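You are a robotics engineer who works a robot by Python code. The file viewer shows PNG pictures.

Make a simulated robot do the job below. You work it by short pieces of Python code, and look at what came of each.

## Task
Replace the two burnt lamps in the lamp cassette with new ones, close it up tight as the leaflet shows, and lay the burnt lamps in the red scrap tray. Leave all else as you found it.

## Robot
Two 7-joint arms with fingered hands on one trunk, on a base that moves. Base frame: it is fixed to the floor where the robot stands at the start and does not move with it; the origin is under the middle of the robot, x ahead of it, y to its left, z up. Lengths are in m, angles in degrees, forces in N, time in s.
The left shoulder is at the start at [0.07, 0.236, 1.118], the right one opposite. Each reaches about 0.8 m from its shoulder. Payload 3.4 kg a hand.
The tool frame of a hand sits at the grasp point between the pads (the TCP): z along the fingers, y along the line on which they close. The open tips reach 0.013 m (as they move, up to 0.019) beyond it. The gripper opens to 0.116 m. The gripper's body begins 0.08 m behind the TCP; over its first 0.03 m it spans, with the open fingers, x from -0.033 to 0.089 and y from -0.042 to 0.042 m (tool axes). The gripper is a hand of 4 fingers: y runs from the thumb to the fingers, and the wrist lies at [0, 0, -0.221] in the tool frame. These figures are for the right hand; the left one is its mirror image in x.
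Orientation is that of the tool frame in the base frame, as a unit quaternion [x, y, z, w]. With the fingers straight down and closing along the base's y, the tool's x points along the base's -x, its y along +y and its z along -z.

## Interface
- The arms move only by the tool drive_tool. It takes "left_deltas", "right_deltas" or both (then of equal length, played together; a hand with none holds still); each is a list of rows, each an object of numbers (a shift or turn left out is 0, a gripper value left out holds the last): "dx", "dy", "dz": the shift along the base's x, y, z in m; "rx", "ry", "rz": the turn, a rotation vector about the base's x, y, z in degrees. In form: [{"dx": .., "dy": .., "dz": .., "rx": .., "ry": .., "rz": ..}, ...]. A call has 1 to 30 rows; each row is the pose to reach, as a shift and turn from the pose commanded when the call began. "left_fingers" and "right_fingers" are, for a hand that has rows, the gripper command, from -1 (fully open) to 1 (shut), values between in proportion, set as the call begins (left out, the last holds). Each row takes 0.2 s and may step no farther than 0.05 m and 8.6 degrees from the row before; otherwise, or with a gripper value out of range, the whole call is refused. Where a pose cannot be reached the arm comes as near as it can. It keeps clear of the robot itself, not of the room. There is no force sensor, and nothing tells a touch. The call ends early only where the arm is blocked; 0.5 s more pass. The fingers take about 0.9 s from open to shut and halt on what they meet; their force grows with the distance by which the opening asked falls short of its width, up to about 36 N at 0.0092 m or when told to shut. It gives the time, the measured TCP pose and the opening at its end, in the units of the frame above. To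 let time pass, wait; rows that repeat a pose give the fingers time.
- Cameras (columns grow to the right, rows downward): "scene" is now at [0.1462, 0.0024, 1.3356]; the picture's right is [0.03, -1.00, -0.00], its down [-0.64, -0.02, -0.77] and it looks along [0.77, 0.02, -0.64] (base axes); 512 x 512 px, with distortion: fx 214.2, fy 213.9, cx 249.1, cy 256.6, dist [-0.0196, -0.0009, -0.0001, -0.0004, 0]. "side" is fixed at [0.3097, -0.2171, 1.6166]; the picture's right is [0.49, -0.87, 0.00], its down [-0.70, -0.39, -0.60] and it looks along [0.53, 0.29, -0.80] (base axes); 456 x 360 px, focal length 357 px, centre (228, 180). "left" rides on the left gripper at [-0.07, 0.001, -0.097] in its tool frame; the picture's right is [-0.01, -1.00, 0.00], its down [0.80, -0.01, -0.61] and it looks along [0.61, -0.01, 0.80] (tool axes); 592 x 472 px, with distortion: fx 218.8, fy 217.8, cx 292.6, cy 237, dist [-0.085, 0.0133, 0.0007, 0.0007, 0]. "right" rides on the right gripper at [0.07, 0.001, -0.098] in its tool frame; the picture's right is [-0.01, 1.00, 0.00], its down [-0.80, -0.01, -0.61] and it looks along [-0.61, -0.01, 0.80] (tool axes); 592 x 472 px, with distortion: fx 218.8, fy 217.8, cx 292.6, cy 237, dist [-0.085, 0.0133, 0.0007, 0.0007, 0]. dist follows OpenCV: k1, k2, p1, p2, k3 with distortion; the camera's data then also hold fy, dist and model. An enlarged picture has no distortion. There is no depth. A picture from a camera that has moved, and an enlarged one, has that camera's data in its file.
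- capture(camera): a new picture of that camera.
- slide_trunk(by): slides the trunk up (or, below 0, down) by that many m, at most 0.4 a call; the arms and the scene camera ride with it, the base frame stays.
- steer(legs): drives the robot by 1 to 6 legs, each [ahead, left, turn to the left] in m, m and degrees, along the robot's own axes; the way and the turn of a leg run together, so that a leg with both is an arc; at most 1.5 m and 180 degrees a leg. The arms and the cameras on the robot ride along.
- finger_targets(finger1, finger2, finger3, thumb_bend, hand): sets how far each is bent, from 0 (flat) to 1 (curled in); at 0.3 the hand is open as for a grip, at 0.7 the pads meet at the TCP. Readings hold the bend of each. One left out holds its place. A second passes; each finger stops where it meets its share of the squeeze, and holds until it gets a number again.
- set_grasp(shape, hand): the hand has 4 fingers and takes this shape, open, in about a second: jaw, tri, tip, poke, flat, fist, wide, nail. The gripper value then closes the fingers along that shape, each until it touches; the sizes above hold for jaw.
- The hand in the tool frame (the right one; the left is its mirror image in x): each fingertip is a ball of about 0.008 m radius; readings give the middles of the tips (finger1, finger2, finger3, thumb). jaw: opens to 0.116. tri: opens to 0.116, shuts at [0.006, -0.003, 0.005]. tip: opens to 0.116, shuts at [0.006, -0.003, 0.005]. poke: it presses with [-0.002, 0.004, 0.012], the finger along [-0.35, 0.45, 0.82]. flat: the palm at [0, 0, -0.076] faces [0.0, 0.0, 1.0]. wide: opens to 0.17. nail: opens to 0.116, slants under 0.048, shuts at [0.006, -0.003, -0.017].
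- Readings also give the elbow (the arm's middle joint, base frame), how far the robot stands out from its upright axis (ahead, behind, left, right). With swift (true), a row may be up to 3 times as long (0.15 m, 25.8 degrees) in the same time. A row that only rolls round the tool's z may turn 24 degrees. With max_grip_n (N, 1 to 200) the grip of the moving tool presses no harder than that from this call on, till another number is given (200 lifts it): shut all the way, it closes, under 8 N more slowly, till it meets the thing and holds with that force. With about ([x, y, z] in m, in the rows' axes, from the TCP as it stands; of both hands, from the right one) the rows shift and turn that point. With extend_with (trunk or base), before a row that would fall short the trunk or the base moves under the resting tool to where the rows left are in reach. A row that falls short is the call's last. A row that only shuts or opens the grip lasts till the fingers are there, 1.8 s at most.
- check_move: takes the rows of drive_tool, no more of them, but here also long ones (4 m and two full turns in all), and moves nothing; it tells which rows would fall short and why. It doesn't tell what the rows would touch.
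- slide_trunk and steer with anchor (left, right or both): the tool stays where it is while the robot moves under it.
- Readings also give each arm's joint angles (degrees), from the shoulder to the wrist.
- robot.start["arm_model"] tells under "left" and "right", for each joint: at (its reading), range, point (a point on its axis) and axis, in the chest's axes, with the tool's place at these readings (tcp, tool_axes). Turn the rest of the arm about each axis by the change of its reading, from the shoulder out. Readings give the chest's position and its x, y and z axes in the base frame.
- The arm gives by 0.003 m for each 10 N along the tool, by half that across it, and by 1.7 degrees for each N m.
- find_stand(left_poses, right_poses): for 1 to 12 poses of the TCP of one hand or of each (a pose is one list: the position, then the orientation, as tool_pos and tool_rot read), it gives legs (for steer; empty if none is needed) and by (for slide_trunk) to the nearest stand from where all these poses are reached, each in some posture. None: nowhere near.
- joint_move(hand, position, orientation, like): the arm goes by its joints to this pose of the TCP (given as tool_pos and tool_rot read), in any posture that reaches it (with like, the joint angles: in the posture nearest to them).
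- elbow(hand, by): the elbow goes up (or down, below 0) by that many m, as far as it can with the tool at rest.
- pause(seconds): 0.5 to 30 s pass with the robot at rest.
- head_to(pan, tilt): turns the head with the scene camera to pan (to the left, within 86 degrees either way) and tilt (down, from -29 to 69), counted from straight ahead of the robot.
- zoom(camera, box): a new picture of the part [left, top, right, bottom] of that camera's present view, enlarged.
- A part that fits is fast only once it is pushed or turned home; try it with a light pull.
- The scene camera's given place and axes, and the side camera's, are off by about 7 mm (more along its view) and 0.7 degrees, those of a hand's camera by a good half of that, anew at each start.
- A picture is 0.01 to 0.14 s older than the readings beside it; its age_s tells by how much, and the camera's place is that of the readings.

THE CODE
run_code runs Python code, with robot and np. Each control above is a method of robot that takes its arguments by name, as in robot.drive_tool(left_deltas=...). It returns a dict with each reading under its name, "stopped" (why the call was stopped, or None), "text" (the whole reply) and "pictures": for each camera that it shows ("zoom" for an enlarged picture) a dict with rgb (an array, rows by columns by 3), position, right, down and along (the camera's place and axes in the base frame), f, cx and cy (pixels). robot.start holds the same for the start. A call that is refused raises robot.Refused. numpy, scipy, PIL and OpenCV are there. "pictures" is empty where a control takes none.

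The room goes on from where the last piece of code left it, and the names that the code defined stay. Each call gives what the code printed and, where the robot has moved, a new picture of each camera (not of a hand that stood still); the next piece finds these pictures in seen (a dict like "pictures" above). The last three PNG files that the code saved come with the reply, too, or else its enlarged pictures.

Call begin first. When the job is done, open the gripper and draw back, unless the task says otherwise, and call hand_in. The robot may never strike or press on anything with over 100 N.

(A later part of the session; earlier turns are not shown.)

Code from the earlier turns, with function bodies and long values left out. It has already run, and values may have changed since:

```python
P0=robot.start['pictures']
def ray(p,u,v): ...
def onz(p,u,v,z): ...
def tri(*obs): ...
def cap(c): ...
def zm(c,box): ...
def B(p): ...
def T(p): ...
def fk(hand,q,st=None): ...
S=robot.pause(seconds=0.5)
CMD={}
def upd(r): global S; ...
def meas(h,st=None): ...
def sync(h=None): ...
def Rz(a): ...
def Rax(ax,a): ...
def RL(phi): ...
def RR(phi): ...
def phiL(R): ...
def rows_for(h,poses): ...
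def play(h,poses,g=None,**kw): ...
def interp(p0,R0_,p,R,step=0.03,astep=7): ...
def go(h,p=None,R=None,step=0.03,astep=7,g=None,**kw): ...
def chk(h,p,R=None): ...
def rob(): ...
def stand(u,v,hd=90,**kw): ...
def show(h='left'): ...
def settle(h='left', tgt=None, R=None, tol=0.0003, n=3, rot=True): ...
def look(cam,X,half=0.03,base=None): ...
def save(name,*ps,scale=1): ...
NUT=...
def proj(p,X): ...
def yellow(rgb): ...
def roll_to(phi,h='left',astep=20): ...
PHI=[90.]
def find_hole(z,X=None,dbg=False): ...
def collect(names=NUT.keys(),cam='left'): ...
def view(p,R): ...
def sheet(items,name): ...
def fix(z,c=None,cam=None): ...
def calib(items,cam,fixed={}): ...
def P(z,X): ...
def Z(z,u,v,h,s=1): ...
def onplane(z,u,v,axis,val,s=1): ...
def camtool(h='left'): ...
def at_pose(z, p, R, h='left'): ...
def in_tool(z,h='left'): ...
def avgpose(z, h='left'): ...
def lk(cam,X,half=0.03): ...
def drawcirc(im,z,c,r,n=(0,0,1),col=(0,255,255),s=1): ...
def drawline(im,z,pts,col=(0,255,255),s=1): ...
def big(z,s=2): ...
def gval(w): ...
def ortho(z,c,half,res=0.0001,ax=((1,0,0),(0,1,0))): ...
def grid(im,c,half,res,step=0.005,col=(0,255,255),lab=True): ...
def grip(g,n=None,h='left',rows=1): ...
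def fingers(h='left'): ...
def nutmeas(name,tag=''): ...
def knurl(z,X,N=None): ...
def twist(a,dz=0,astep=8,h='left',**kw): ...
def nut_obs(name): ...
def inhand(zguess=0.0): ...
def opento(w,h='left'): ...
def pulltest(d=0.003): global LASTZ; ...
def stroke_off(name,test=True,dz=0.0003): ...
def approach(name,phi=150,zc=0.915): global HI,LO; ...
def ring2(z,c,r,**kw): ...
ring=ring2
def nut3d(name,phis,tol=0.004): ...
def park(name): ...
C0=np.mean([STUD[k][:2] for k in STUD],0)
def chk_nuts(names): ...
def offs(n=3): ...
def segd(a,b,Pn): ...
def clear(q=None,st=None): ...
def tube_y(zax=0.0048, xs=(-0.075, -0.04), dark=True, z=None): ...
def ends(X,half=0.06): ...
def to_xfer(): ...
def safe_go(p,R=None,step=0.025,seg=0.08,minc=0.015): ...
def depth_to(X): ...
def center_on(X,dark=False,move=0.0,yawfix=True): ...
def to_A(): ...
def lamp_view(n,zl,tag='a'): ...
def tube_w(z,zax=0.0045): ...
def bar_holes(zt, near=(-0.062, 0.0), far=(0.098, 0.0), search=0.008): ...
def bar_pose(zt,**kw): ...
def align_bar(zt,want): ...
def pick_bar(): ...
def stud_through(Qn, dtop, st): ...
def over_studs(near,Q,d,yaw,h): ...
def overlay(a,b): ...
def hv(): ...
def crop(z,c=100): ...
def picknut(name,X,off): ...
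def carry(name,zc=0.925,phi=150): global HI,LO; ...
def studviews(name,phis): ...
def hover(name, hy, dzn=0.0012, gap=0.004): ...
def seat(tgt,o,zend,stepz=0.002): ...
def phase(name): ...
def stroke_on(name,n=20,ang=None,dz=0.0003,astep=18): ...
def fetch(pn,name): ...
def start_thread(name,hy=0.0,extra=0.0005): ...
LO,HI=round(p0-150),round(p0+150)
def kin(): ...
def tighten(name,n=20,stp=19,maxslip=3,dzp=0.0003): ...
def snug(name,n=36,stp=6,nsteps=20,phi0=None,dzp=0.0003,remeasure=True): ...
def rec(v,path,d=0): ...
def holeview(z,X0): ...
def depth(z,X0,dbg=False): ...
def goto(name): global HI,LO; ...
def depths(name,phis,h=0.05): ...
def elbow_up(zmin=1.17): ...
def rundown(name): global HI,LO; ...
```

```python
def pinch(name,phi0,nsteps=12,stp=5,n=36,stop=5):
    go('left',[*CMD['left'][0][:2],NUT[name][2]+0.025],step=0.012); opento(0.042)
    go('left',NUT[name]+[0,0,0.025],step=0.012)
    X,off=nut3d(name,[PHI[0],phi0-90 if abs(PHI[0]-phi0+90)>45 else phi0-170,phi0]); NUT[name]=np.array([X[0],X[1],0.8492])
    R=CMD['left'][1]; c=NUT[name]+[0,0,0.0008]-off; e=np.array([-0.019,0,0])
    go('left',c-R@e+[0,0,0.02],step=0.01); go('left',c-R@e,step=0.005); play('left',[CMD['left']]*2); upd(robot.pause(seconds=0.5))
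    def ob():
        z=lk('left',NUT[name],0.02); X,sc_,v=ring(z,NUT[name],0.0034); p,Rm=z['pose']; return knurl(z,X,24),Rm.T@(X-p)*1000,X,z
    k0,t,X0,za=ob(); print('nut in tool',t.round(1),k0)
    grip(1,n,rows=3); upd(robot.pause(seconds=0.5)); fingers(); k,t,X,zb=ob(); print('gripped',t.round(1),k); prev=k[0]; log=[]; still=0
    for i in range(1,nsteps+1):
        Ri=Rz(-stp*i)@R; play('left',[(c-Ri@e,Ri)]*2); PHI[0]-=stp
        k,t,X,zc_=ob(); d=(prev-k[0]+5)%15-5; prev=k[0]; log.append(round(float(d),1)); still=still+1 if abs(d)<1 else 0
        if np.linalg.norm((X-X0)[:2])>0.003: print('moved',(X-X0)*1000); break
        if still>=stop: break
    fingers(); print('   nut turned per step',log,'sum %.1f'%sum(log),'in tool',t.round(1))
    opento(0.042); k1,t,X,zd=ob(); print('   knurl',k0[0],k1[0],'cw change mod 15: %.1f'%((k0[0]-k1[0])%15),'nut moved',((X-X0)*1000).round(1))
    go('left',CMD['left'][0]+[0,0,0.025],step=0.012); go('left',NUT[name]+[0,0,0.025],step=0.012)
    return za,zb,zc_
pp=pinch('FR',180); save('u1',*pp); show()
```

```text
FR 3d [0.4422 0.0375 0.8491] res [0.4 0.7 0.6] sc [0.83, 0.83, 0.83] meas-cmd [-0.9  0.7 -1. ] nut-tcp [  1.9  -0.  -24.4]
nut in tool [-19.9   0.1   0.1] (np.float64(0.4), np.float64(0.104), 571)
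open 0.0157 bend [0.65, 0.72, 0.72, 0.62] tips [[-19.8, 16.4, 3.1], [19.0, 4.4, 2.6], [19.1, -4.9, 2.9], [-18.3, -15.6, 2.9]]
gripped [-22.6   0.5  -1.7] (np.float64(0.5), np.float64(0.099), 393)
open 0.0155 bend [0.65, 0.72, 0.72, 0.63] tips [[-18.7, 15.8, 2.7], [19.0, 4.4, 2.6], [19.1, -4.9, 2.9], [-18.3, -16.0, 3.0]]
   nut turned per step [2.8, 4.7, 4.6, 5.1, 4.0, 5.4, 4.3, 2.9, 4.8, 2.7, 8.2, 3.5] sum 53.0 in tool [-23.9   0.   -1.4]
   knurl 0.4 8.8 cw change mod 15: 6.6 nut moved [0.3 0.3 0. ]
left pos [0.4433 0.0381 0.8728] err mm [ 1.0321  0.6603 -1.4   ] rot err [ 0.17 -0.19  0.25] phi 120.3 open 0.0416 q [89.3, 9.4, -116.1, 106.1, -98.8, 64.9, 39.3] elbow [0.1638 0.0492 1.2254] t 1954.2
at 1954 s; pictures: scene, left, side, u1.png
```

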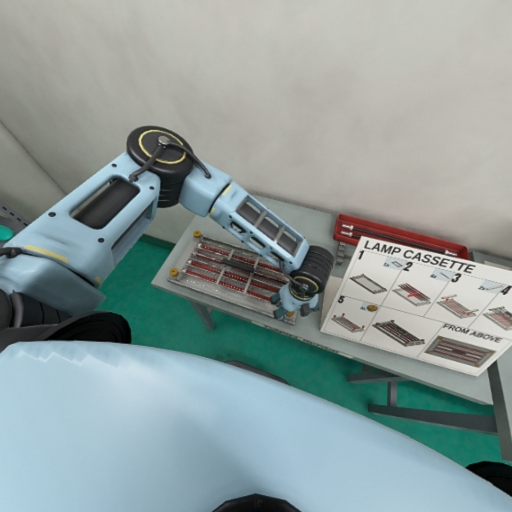

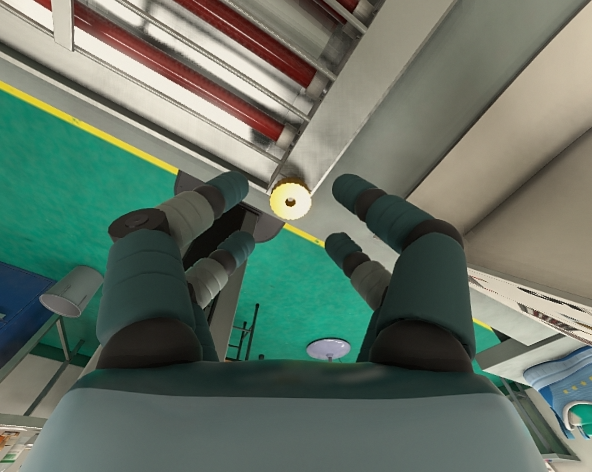

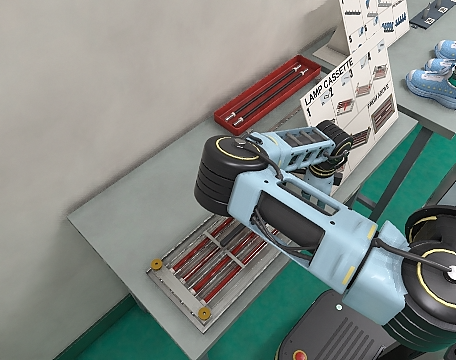

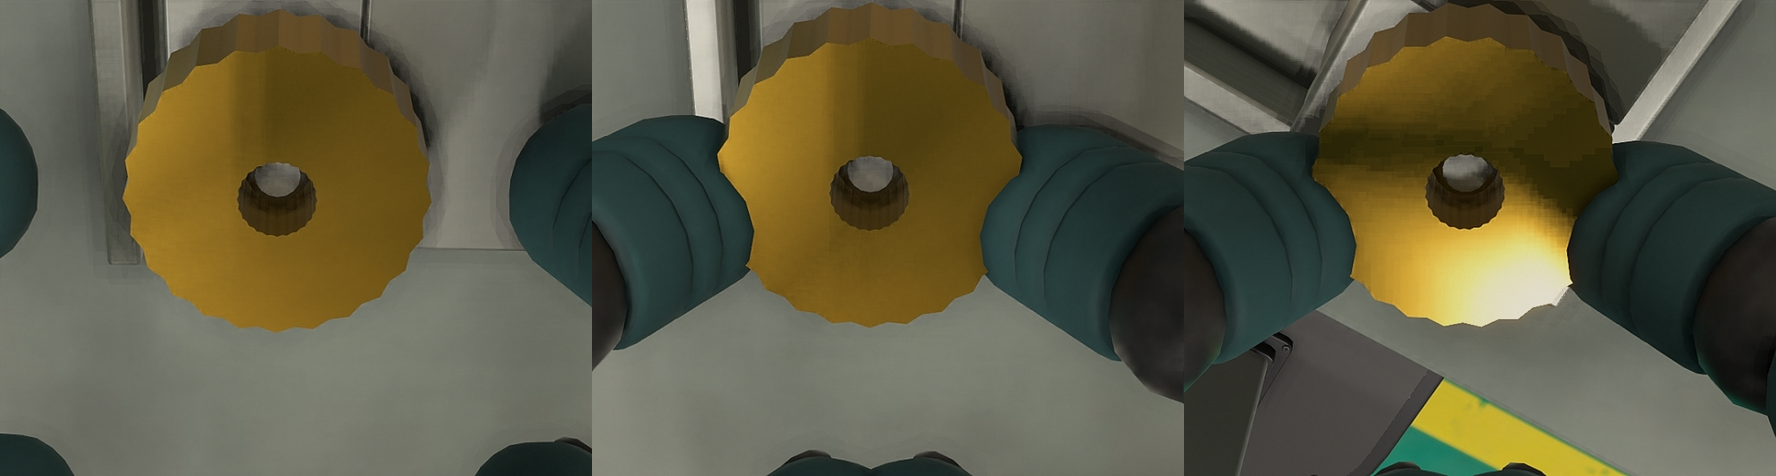

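```python
depths('FR',[30,-40,150,200]); show()
z=lk('left',NUT['FR'],0.03); save('u2',z)
```

```text
FR stud depth [(4.64, 0.459, 17.3), (4.85, 0.456, 7.6), (4.79, 0.466, 4.9), (4.77, 0.454, 1.4)] mean 4.70
left pos [0.4414 0.0373 0.8974] err mm [-0.8179 -0.1568 -1.8   ] rot err [-0.07  0.22  0.11] phi -159.9 open 0.0416 q [87.1, 11.9, -110.4, 107.6, -99.5, 71.2, 118.2] elbow [0.1558 0.0492 1.2207] t 1963.6
at 1964 s; pictures: scene, left, side, u2.png
```

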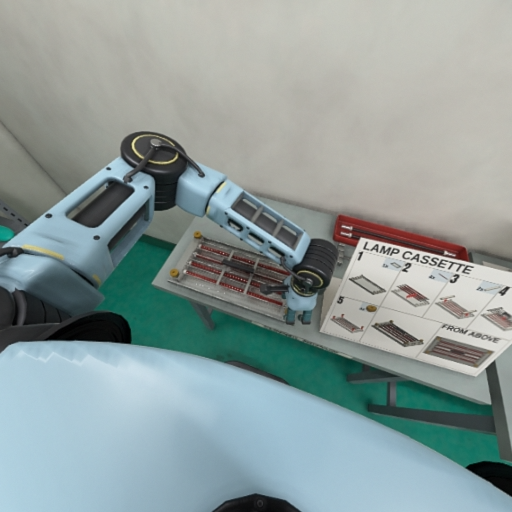

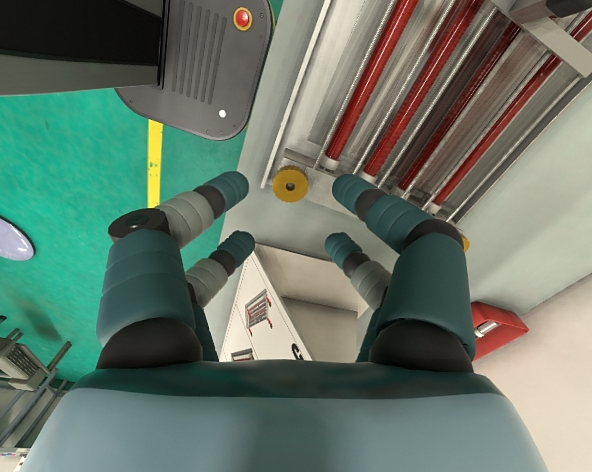

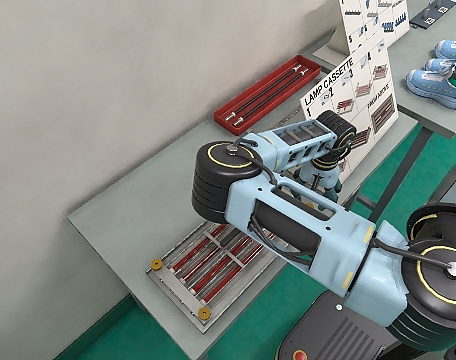

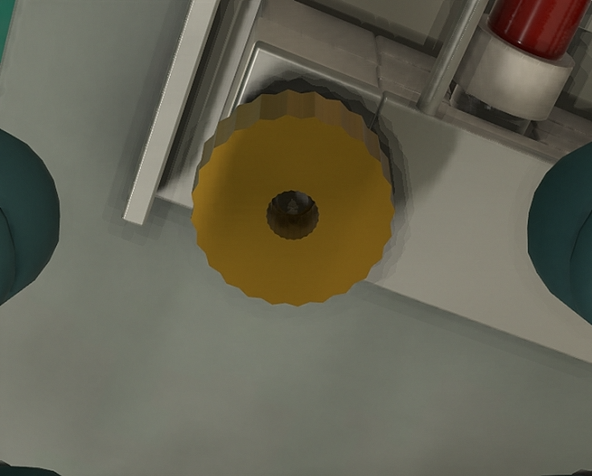

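```python
def pinch(name,phi0,nsteps=12,stp=5,n=36,stop=4):
    go('left',[*CMD['left'][0][:2],NUT[name][2]+0.025],step=0.012); opento(0.042)
    go('left',NUT[name]+[0,0,0.025],step=0.012)
    X,off=nut3d(name,[PHI[0],phi0-90 if abs(PHI[0]-phi0+90)>45 else phi0-170,phi0]); NUT[name]=np.array([X[0],X[1],0.8492])
    R=CMD['left'][1]; c=NUT[name]+[0,0,0.0015]-off; e=np.array([-0.018,0,0])
    go('left',c-R@e+[0,0,0.02],step=0.01); go('left',c-R@e,step=0.005); play('left',[CMD['left']]*2); upd(robot.pause(seconds=0.5))
    def ob():
        z=lk('left',NUT[name],0.02); X,sc_,v=ring(z,NUT[name],0.0034); p,Rm=z['pose']; return knurl(z,X,24),Rm.T@(X-p)*1000,X,z
    k0,t,X0,za=ob(); print('nut in tool',t.round(1),k0)
    grip(1,n,rows=3); upd(robot.pause(seconds=0.5)); fingers(); k,t,X,zb=ob(); print('gripped',t.round(1),k); prev=k[0]; log=[]; still=0
    for i in range(1,nsteps+1):
        Ri=Rz(-stp*i)@R; play('left',[(c-Ri@e,Ri)]*2); PHI[0]-=stp
        k,t,X,zc_=ob(); d=(prev-k[0]+5)%15-5; prev=k[0]; log.append(round(float(d),1)); still=still+1 if abs(d)<1.5 else 0
        if np.linalg.norm((X-X0)[:2])>0.004: print('moved',(X-X0)*1000); break
        if still>=stop: break
    fingers(); print('   nut turned per step',log,'sum %.1f'%sum(log),'in tool',t.round(1))
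    opento(0.042); k1,t,X,zd=ob(); print('   knurl',k0[0],k1[0],'cw change mod 15: %.1f'%((k0[0]-k1[0])%15),'nut moved',((X-X0)*1000).round(1))
    go('left',CMD['left'][0]+[0,0,0.025],step=0.012); go('left',NUT[name]+[0,0,0.025],step=0.012)
    return za,zb,zc_
pp=pinch('FR',200,nsteps=14); save('u3',*pp); depths('FR',[PHI[0],-40,170]); show()
```

```text
FR 3d [0.443  0.0374 0.8483] res [1.2 0.7 0.9] sc [0.77, 0.84, 0.78] meas-cmd [ 0.3  0.8 -2. ] nut-tcp [  0.5  -0.9 -23.9]
nut in tool [-18.   -0.9   1.6] (np.float64(8.7), np.float64(0.087), 541)
open 0.016 bend [0.65, 0.72, 0.72, 0.62] tips [[-18.9, 16.4, 4.7], [19.5, 5.4, 3.0], [18.6, -4.1, 3.2], [-18.1, -16.8, 3.4]]
gripped [-18.1  -0.5   0.3] (np.float64(8.4), np.float64(0.088), 349)
open 0.0164 bend [0.65, 0.72, 0.72, 0.62] tips [[-18.9, 16.4, 4.7], [19.5, 5.4, 3.0], [18.6, -4.1, 3.2], [-17.5, -17.3, 2.5]]
   nut turned per step [0.6, 1.5, 4.1, 5.1, 5.3, 4.3, 4.7, 3.4, 5.1, 4.4, 3.3, 6.6, 2.5, 6.6] sum 57.5 in tool [-17.6  -0.8   1.3]
   knurl 8.7 12.1 cw change mod 15: 11.6 nut moved [ 0.3 -0.3  0. ]
FR stud depth [(4.33, 0.458, 10.6), (4.77, 0.448, 8.6), (4.78, 0.46, 10.0)] mean 4.61
left pos [0.442  0.0387 0.8975] err mm [-1.0904  1.2659 -1.7   ] rot err [-0.12  0.11  0.12] phi 170.1 open 0.0427 q [95.0, 9.9, -114.9, 108.7, -93.1, 65.7, 88.8] elbow [0.1636 0.0501 1.2509] t 1999.1
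at 1999 s; pictures: scene, left, side, u3.png
```

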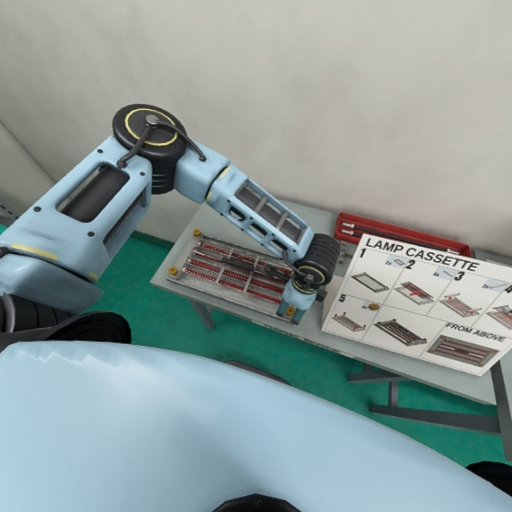

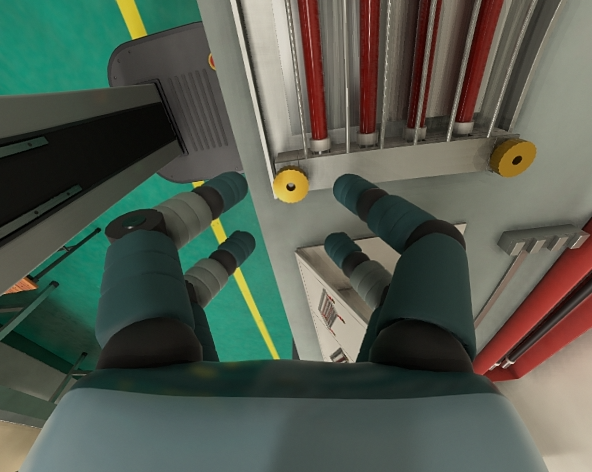

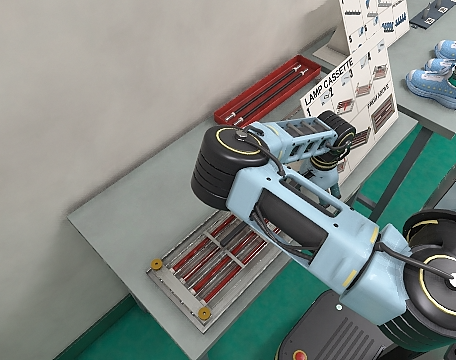

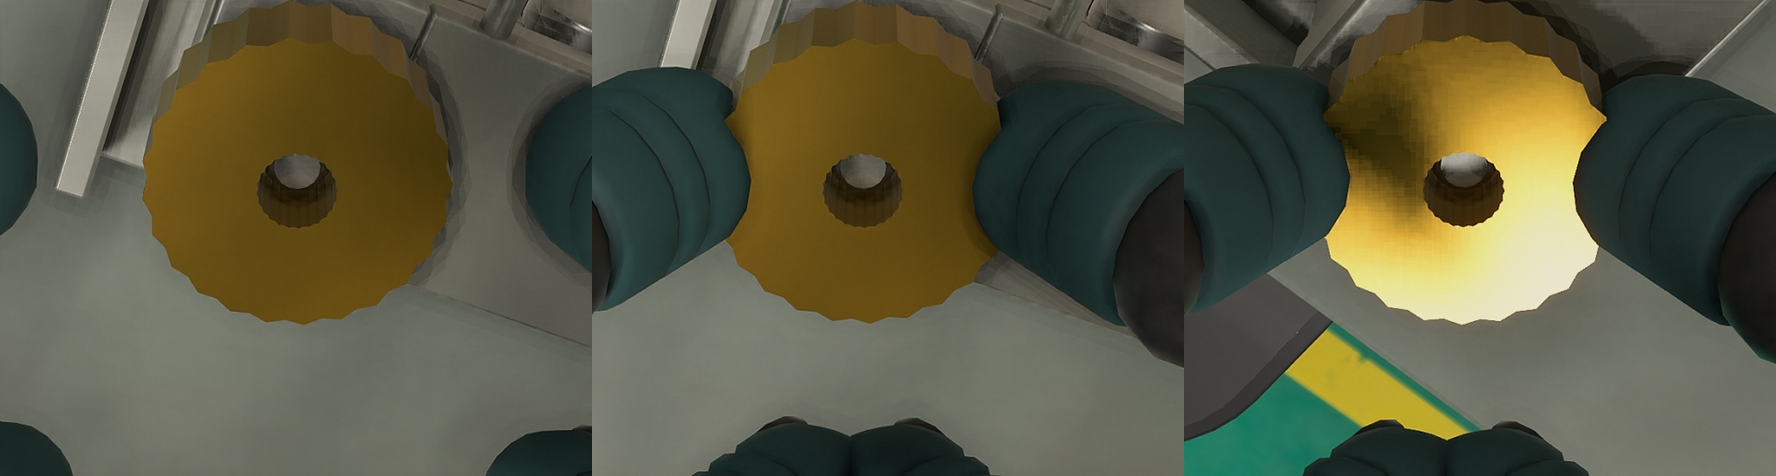

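```python
goto('BR'); elbow_up()
pp=pinch('BR',230,nsteps=16); save('u4',*pp); depths('BR',[PHI[0],90,0]); show()
```

```text
range -30 260
left pos [0.4408 0.1993 0.8973] err mm [-1.6343  1.8551 -1.4453] rot err [0.01 0.11 0.27] phi 150.3 open 0.0347 q [88.8, 4.5, -110.3, 70.2, -84.2, 70.3, 35.5] elbow [0.1909 0.0528 1.2195] t 2004.3
BR 3d [0.444  0.1976 0.8485] res [0.3 0.8 0.6] sc [0.86, 0.86, 0.81] meas-cmd [ 0.3  1.  -1.5] nut-tcp [  1.2  -0.9 -23.7]
nut in tool [-17.4  -0.6   2.9] (np.float64(4.6), np.float64(0.101), 544)
open 0.016 bend [0.64, 0.73, 0.71, 0.63] tips [[-19.0, 17.2, 4.1], [18.9, 1.8, 1.7], [18.3, -7.0, 2.9], [-18.3, -16.1, 2.5]]
gripped [-17.7   0.2   1.4] (np.float64(3.1), np.float64(0.097), 313)
open 0.016 bend [0.65, 0.73, 0.71, 0.63] tips [[-19.2, 15.6, 2.2], [18.9, 1.8, 1.7], [18.3, -7.0, 2.9], [-18.6, -16.0, 3.5]]
   nut turned per step [5.1, 4.4, 5.3, 4.6, 4.6, 4.7, 4.8, 4.9, 4.6, 4.1, 4.6, 4.8, 4.4, 4.7, 5.8, 4.5] sum 75.9 in tool [-17.9  -0.1   1. ]
   knurl 4.6 2.7 cw change mod 15: 1.9 nut moved [-1.4 -0.4  0. ]
BR stud depth [(4.84, 0.452, 2.7), (4.78, 0.461, 20.6), (4.76, 0.45, 8.4)] mean 4.77
left pos [0.4428 0.1973 0.8974] err mm [-1.1579 -0.2562 -1.8   ] rot err [-0.36  0.07  0.13] phi 0.1 open 0.0432 q [85.7, 4.6, -106.9, 69.1, -87.6, 72.3, -114.9] elbow [0.1929 0.047  1.2102] t 2038.2
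at 2038 s; pictures: scene, left, side, u4.png
```

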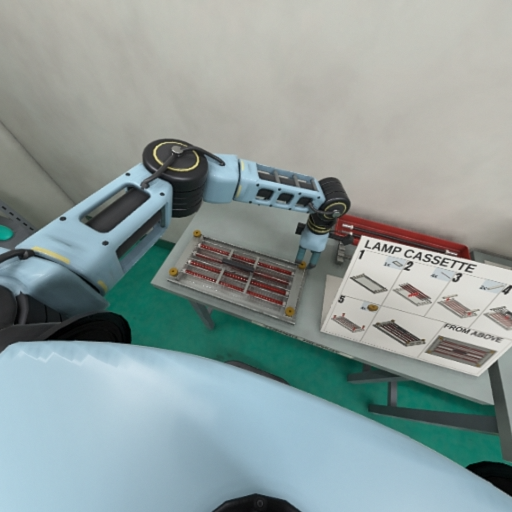

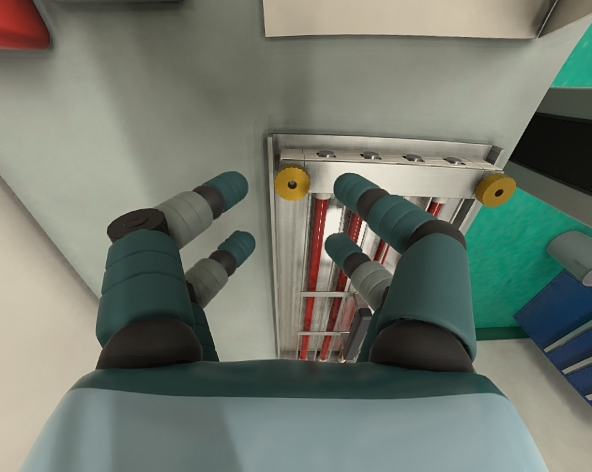

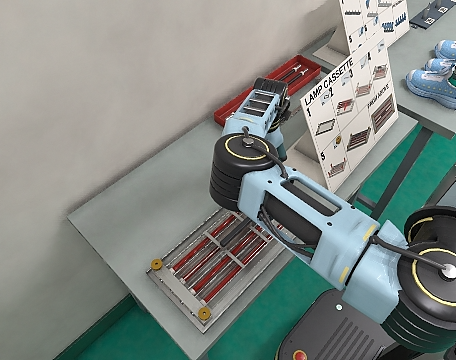

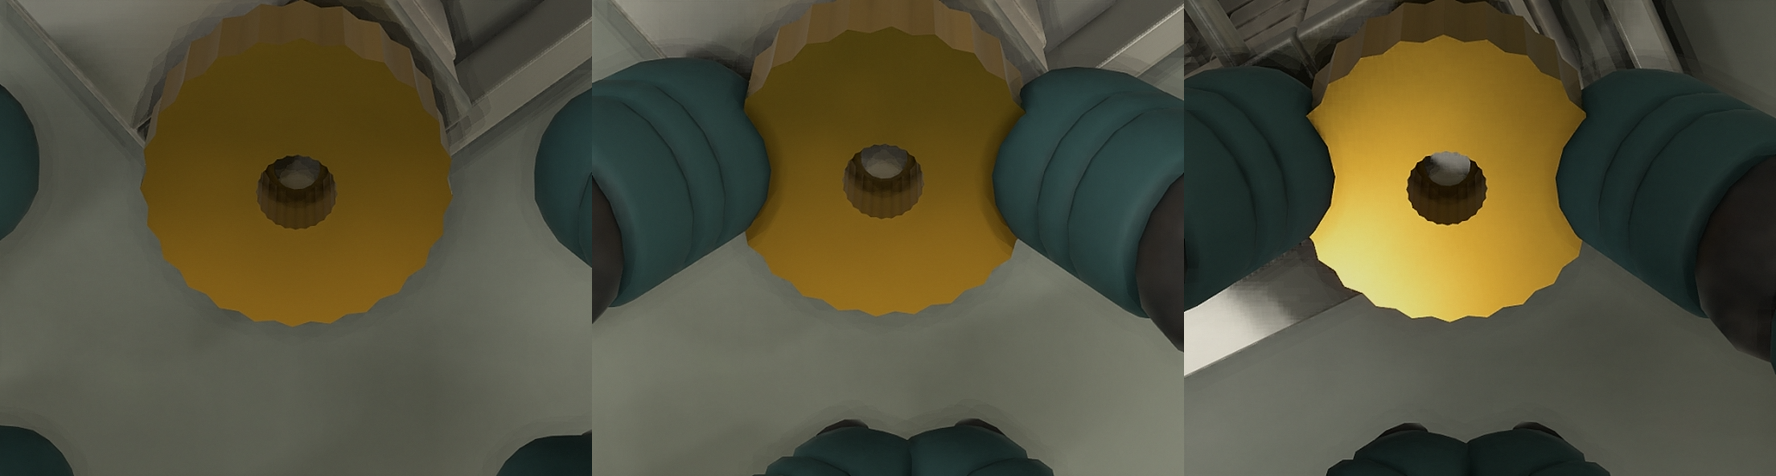

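```python
goto('FL'); elbow_up()
pp=pinch('FL',100,nsteps=16); save('u5',*pp); depths('FL',[PHI[0],130,240]); show()
goto('BL'); elbow_up()
pp=pinch('BL',270,nsteps=16); save('u6',*pp); depths('BL',[PHI[0],100,30]); show()
```

```text
range -5 285
left pos [0.072  0.0396 0.8963] err mm [ 0.4528 -0.6366 -2.9753] rot err [ 0.   -0.   -0.13] phi 149.9 open 0.0345 q [100.5, 89.6, -125.6, 126.6, -105.4, 70.1, 9.8] elbow [-0.0868 -0.1937  1.2311] t 2047.0
FL 3d [0.0722 0.0396 0.8492] res [0.3 0.3 0.5] sc [0.85, 0.83, 0.71] meas-cmd [-1.7  1.5 -1. ] nut-tcp [  2.3  -2.2 -24.1]
nut in tool [-19.2  -0.5   0.3] (np.float64(4.7), np.float64(0.038), 197)
open 0.0151 bend [0.64, 0.72, 0.72, 0.62] tips [[-18.7, 17.0, 4.4], [18.9, 5.3, 2.7], [18.4, -4.1, 2.7], [-18.9, -17.3, 3.6]]
gripped [-19.2   0.3  -0.6] (np.float64(12.1), np.float64(0.05), 129)
open 0.0145 bend [0.65, 0.72, 0.72, 0.63] tips [[-18.6, 15.6, 3.1], [18.9, 5.3, 2.7], [18.4, -4.1, 2.7], [-19.4, -16.9, 4.4]]
   nut turned per step [5.9, 8.9, -0.2, 5.1, -4.5, 5.1, 5.0, 4.4, -2.2, 3.2, 3.1, 5.3, -2.6, 6.6, 8.4, 1.5] sum 53.0 in tool [-18.1  -0.3   1. ]
   knurl 4.7 2.3 cw change mod 15: 2.4 nut moved [0.3 0.5 0. ]
FL stud depth [(4.77, 0.447, 7.9), (4.82, 0.458, 12.0), (4.79, 0.453, 8.2)] mean 4.80
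left pos [0.0716 0.04   0.8983] err mm [-0.6172  0.4214 -0.9   ] rot err [0.04 0.32 0.22] phi -119.8 open 0.0418 q [67.5, 89.6, -92.4, 126.8, -105.8, 70.5, 100.4] elbow [-0.0928 -0.1979  1.2285] t 2084.0
range 6 296
left pos [0.0742 0.2005 0.8975] err mm [ 1.1116  0.2522 -2.5336] rot err [-0.1   0.13  0.27] phi 150.3 open 0.0345 q [71.2, 60.8, -86.5, 88.2, -99.0, 76.9, -1.3] elbow [-0.0393 -0.0737  1.1953] t 2089.7
BL 3d [0.0735 0.1991 0.8493] res [0.5 0.5 0.4] sc [0.86, 0.8, 0.79] meas-cmd [-0.5  0.5 -1.2] nut-tcp [  0.9  -1.7 -24.6]
nut in tool [-18.3   1.2   1.6] (np.float64(11.5), np.float64(0.058), 600)
open 0.0128 bend [0.63, 0.72, 0.72, 0.64] tips [[-18.8, 19.1, 4.4], [19.4, 5.0, 3.7], [18.7, -5.2, 3.7], [-19.1, -16.3, 3.9]]
gripped [-18.4   1.8   0.8] (np.float64(9.4), np.float64(0.033), 463)
open 0.0128 bend [0.63, 0.72, 0.72, 0.64] tips [[-19.0, 17.9, 3.7], [18.3, 3.8, 3.1], [18.7, -3.8, 3.8], [-20.1, -15.5, 4.1]]
   nut turned per step [-4.7, 4.6, 5.2, 3.9, 2.8, 5.2, 4.4, 4.6, 6.7, 4.1, 5.2, 4.7, 4.4, 5.0, 3.9, 5.6] sum 65.6 in tool [-18.4   1.2   0.6]
   knurl 11.5 4.9 cw change mod 15: 6.6 nut moved [-0.5 -1.   0. ]
BL stud depth [(4.78, 0.472, 12.2), (4.77, 0.463, 20.0), (4.75, 0.445, 7.7)] mean 4.77
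left pos [0.0709 0.1999 0.8966] err mm [-2.605   0.8173 -2.6   ] rot err [-0.11 -0.04  0.  ] phi 30.0 open 0.043 q [73.7, 61.4, -90.0, 88.3, -97.4, 75.5, -122.0] elbow [-0.0437 -0.0745  1.198 ] t 2125.7
at 2126 s; pictures: scene, left, side, u5.png, u6.png
```

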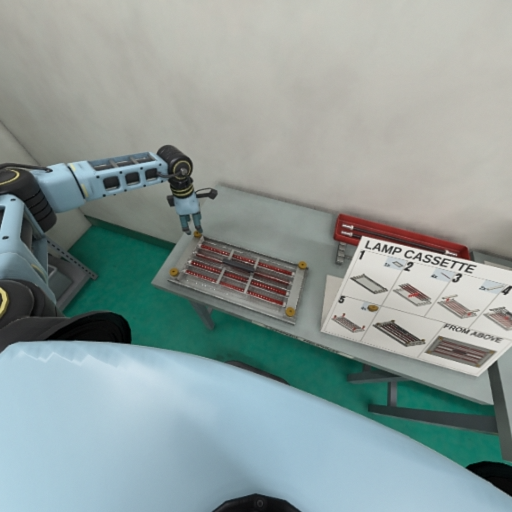

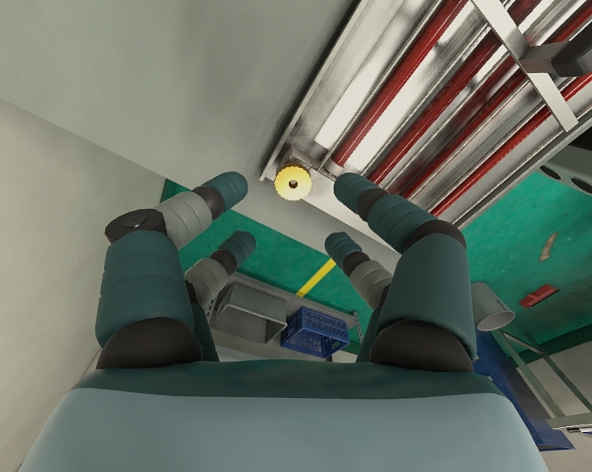

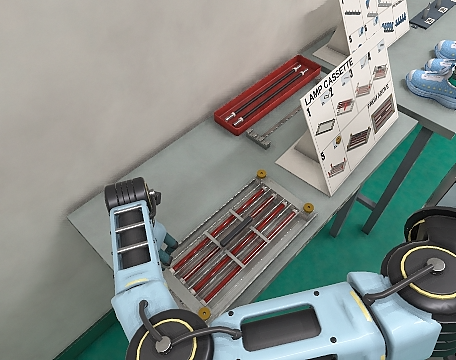

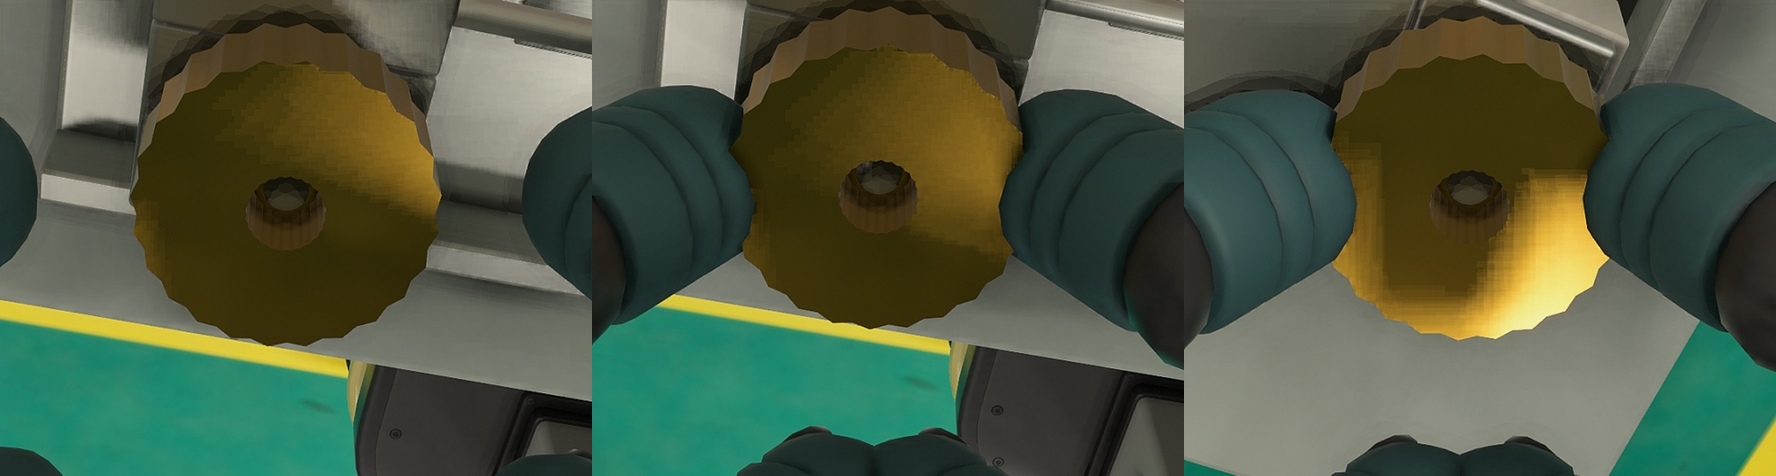

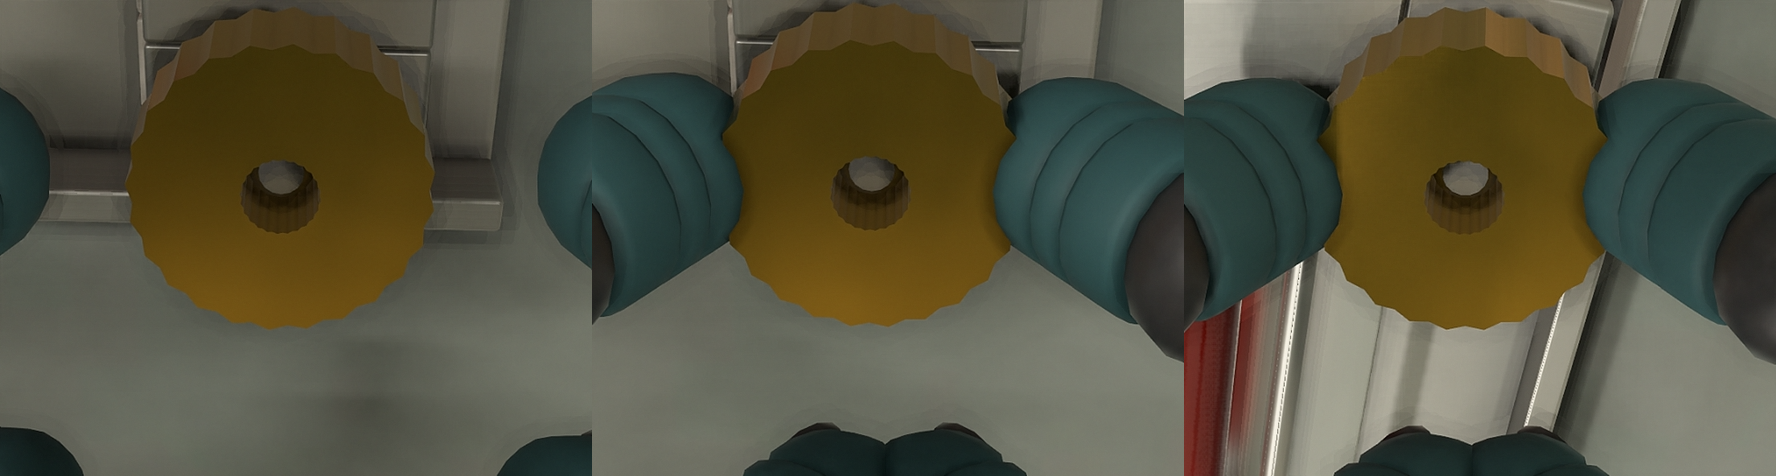

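```python
pics=[]
go('left',[0.09,0.12,0.94],step=0.02); twist(180-PHI[0],astep=20); upd(robot.pause(seconds=0.5))
pics.append(lk('left',np.array([0.068,0.12,0.825]),0.10))
goto('BR'); depths('BR',[PHI[0],90,10])
goto('FR'); depths('FR',[PHI[0],170,-30])
go('left',[0.43,0.10,0.94],step=0.02); twist(0-PHI[0],astep=20); upd(robot.pause(seconds=0.5))
pics.append(lk('left',np.array([0.445,0.118,0.825]),0.10)); save('f1',*pics); show()
```

```text
range -30 260
left pos [0.4436 0.1966 0.8977] err mm [-0.3417 -0.966  -1.5   ] rot err [0.13 0.1  0.27] phi 150.3 open 0.0345 q [73.6, 6.2, -89.7, 69.5, -105.1, 82.9, 34.6] elbow [0.1864 0.0409 1.1662] t 2137.5
BR stud depth [(4.73, 0.445, 8.1), (4.79, 0.455, 19.1), (4.77, 0.449, 10.9)] mean 4.77
range -60 230
left pos [0.4414 0.0365 0.8972] err mm [-1.6237 -0.9535 -2.    ] rot err [0.13 0.1  0.27] phi 150.3 open 0.0345 q [71.9, 16.0, -96.5, 108.6, -110.4, 85.1, 64.8] elbow [0.1348 0.031  1.1535] t 2148.1
FR stud depth [(4.73, 0.462, 6.6), (4.74, 0.46, 11.7), (4.74, 0.452, 7.5)] mean 4.74
left pos [0.4294 0.1019 0.9387] err mm [-0.5756  1.926  -1.3   ] rot err [-0.26  0.2  -0.1 ] phi -0.1 open 0.0345 q [88.2, 16.1, -102.4, 100.4, -93.9, 77.8, -95.0] elbow [0.1381 0.0467 1.2272] t 2155.9
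at 2156 s; pictures: scene, left, side, f1.png
```

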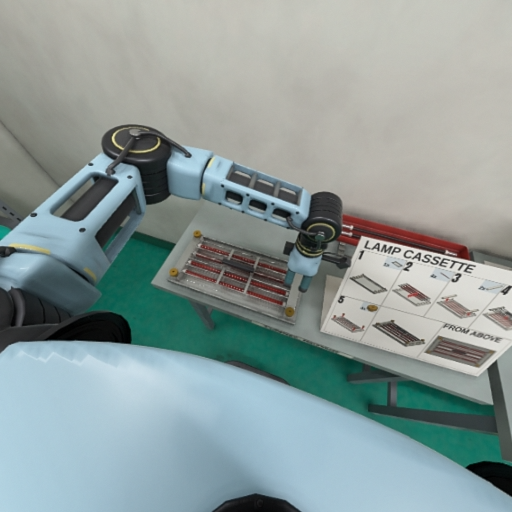

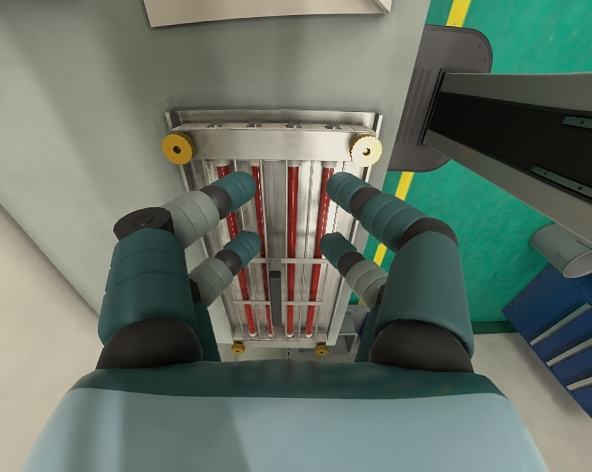

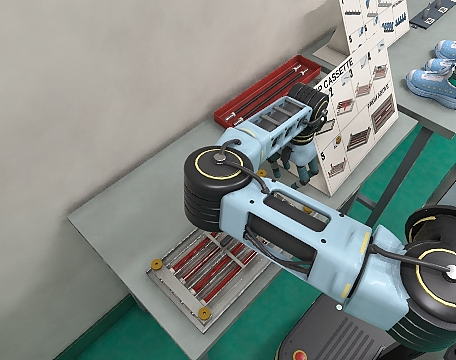

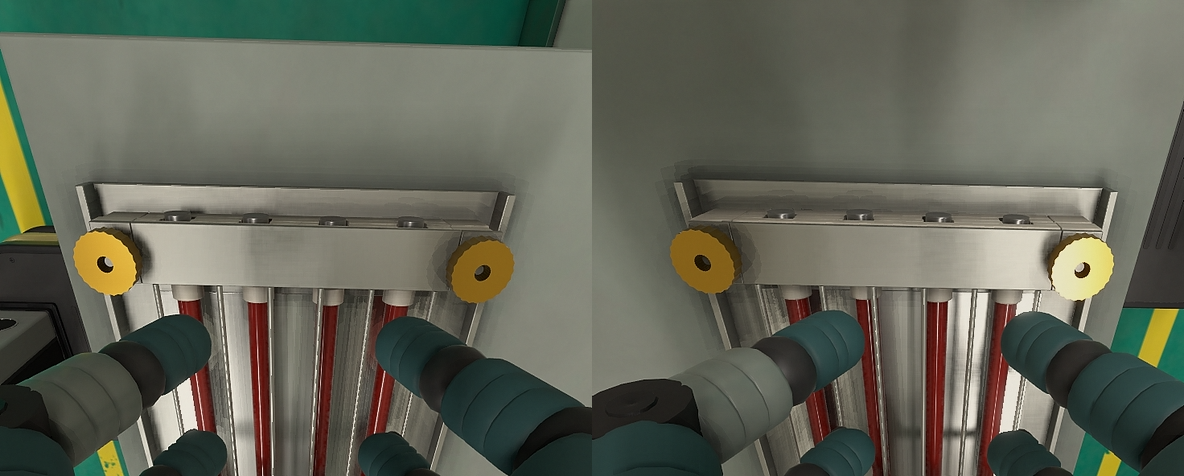

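```python
go('left',[0.36,0.10,0.96],step=0.02); twist(150-PHI[0],astep=20)
go('left',[0.10,0.10,0.98],step=0.025); go('left',[-0.06,0.02,1.0],step=0.025); opento(0.08); upd(robot.pause(seconds=1.0)); show()
s=cap('side'); save('f2',P0['side'],s,overlay(P0['side'],s),scale=1.3)
a=lk('scene',np.array([*C0[:2],0.83]),0.22); b=zm('side',[200,40,340,150]); c=zm('side',[130,160,330,340]); save('f3',a,b,c)
```

```text
left pos [-0.0588  0.02    0.997 ] err mm [ 1.239   0.0035 -3.    ] rot err [ 0.26  0.2  -0.13] phi 149.9 open 0.0806 q [90.8, 108.9, -95.2, 118.7, -92.6, 86.0, -19.9] elbow [-0.0885 -0.2858  1.2402] t 2167.4
at 2167 s; pictures: scene, left, side, f2.png, f3.png
```

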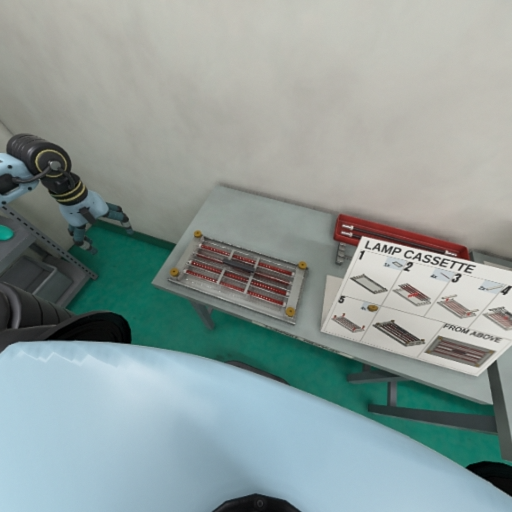

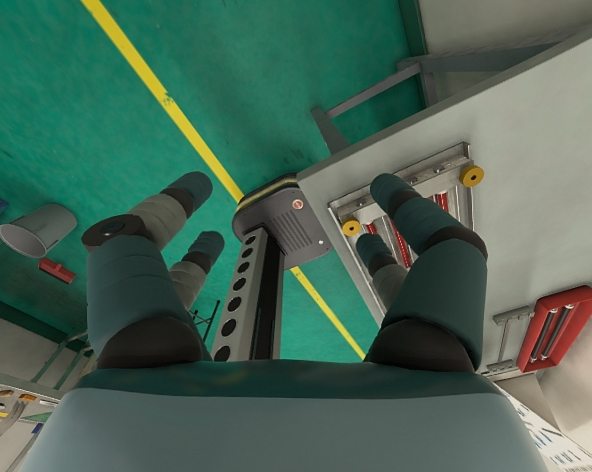

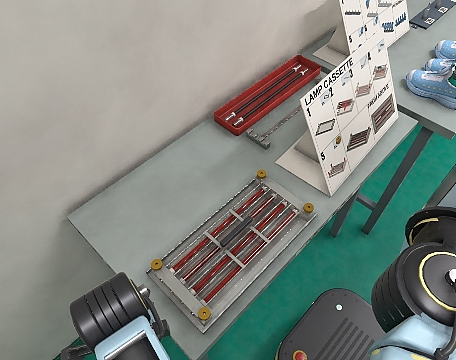

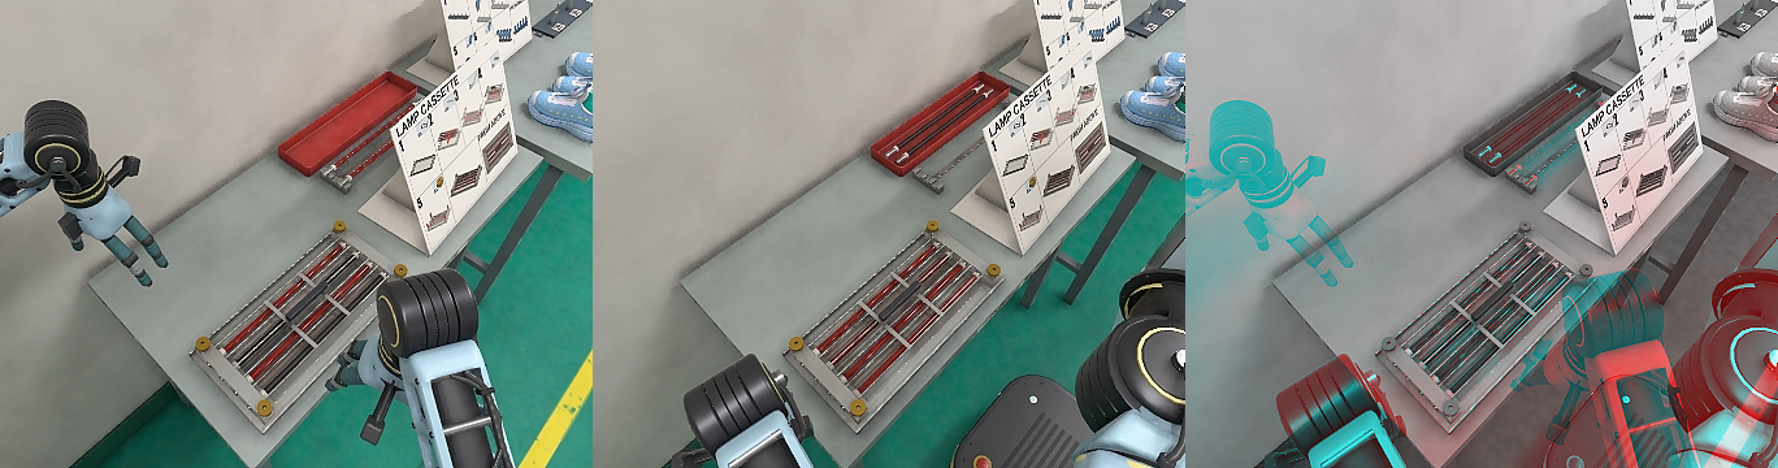

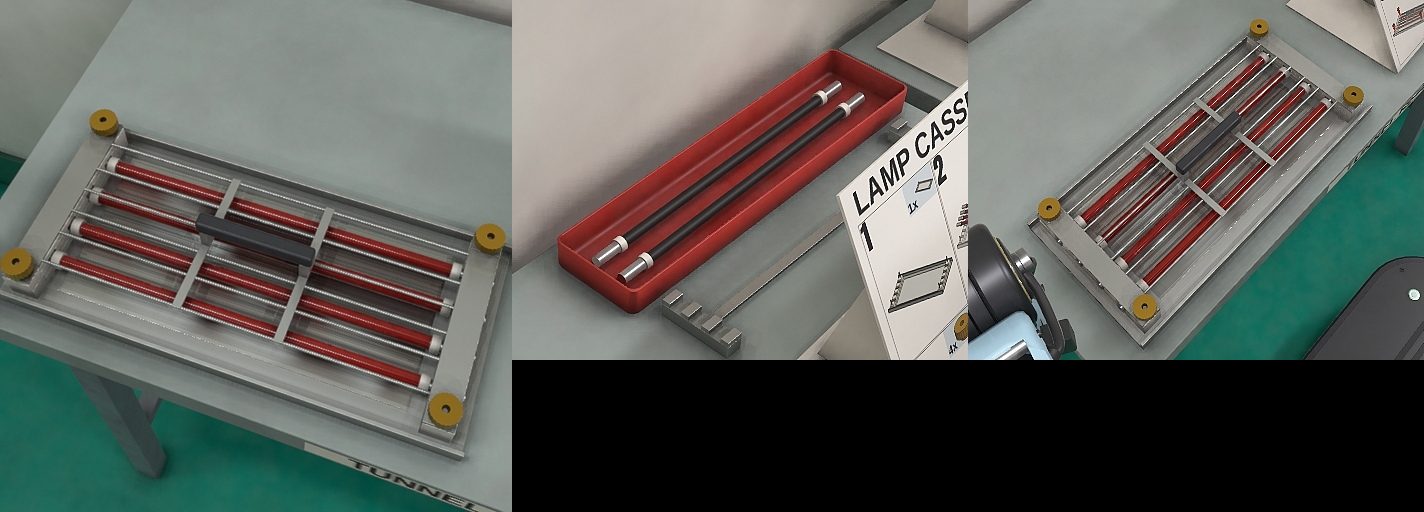

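Request:
hand_in()

```text
Handed in.
```

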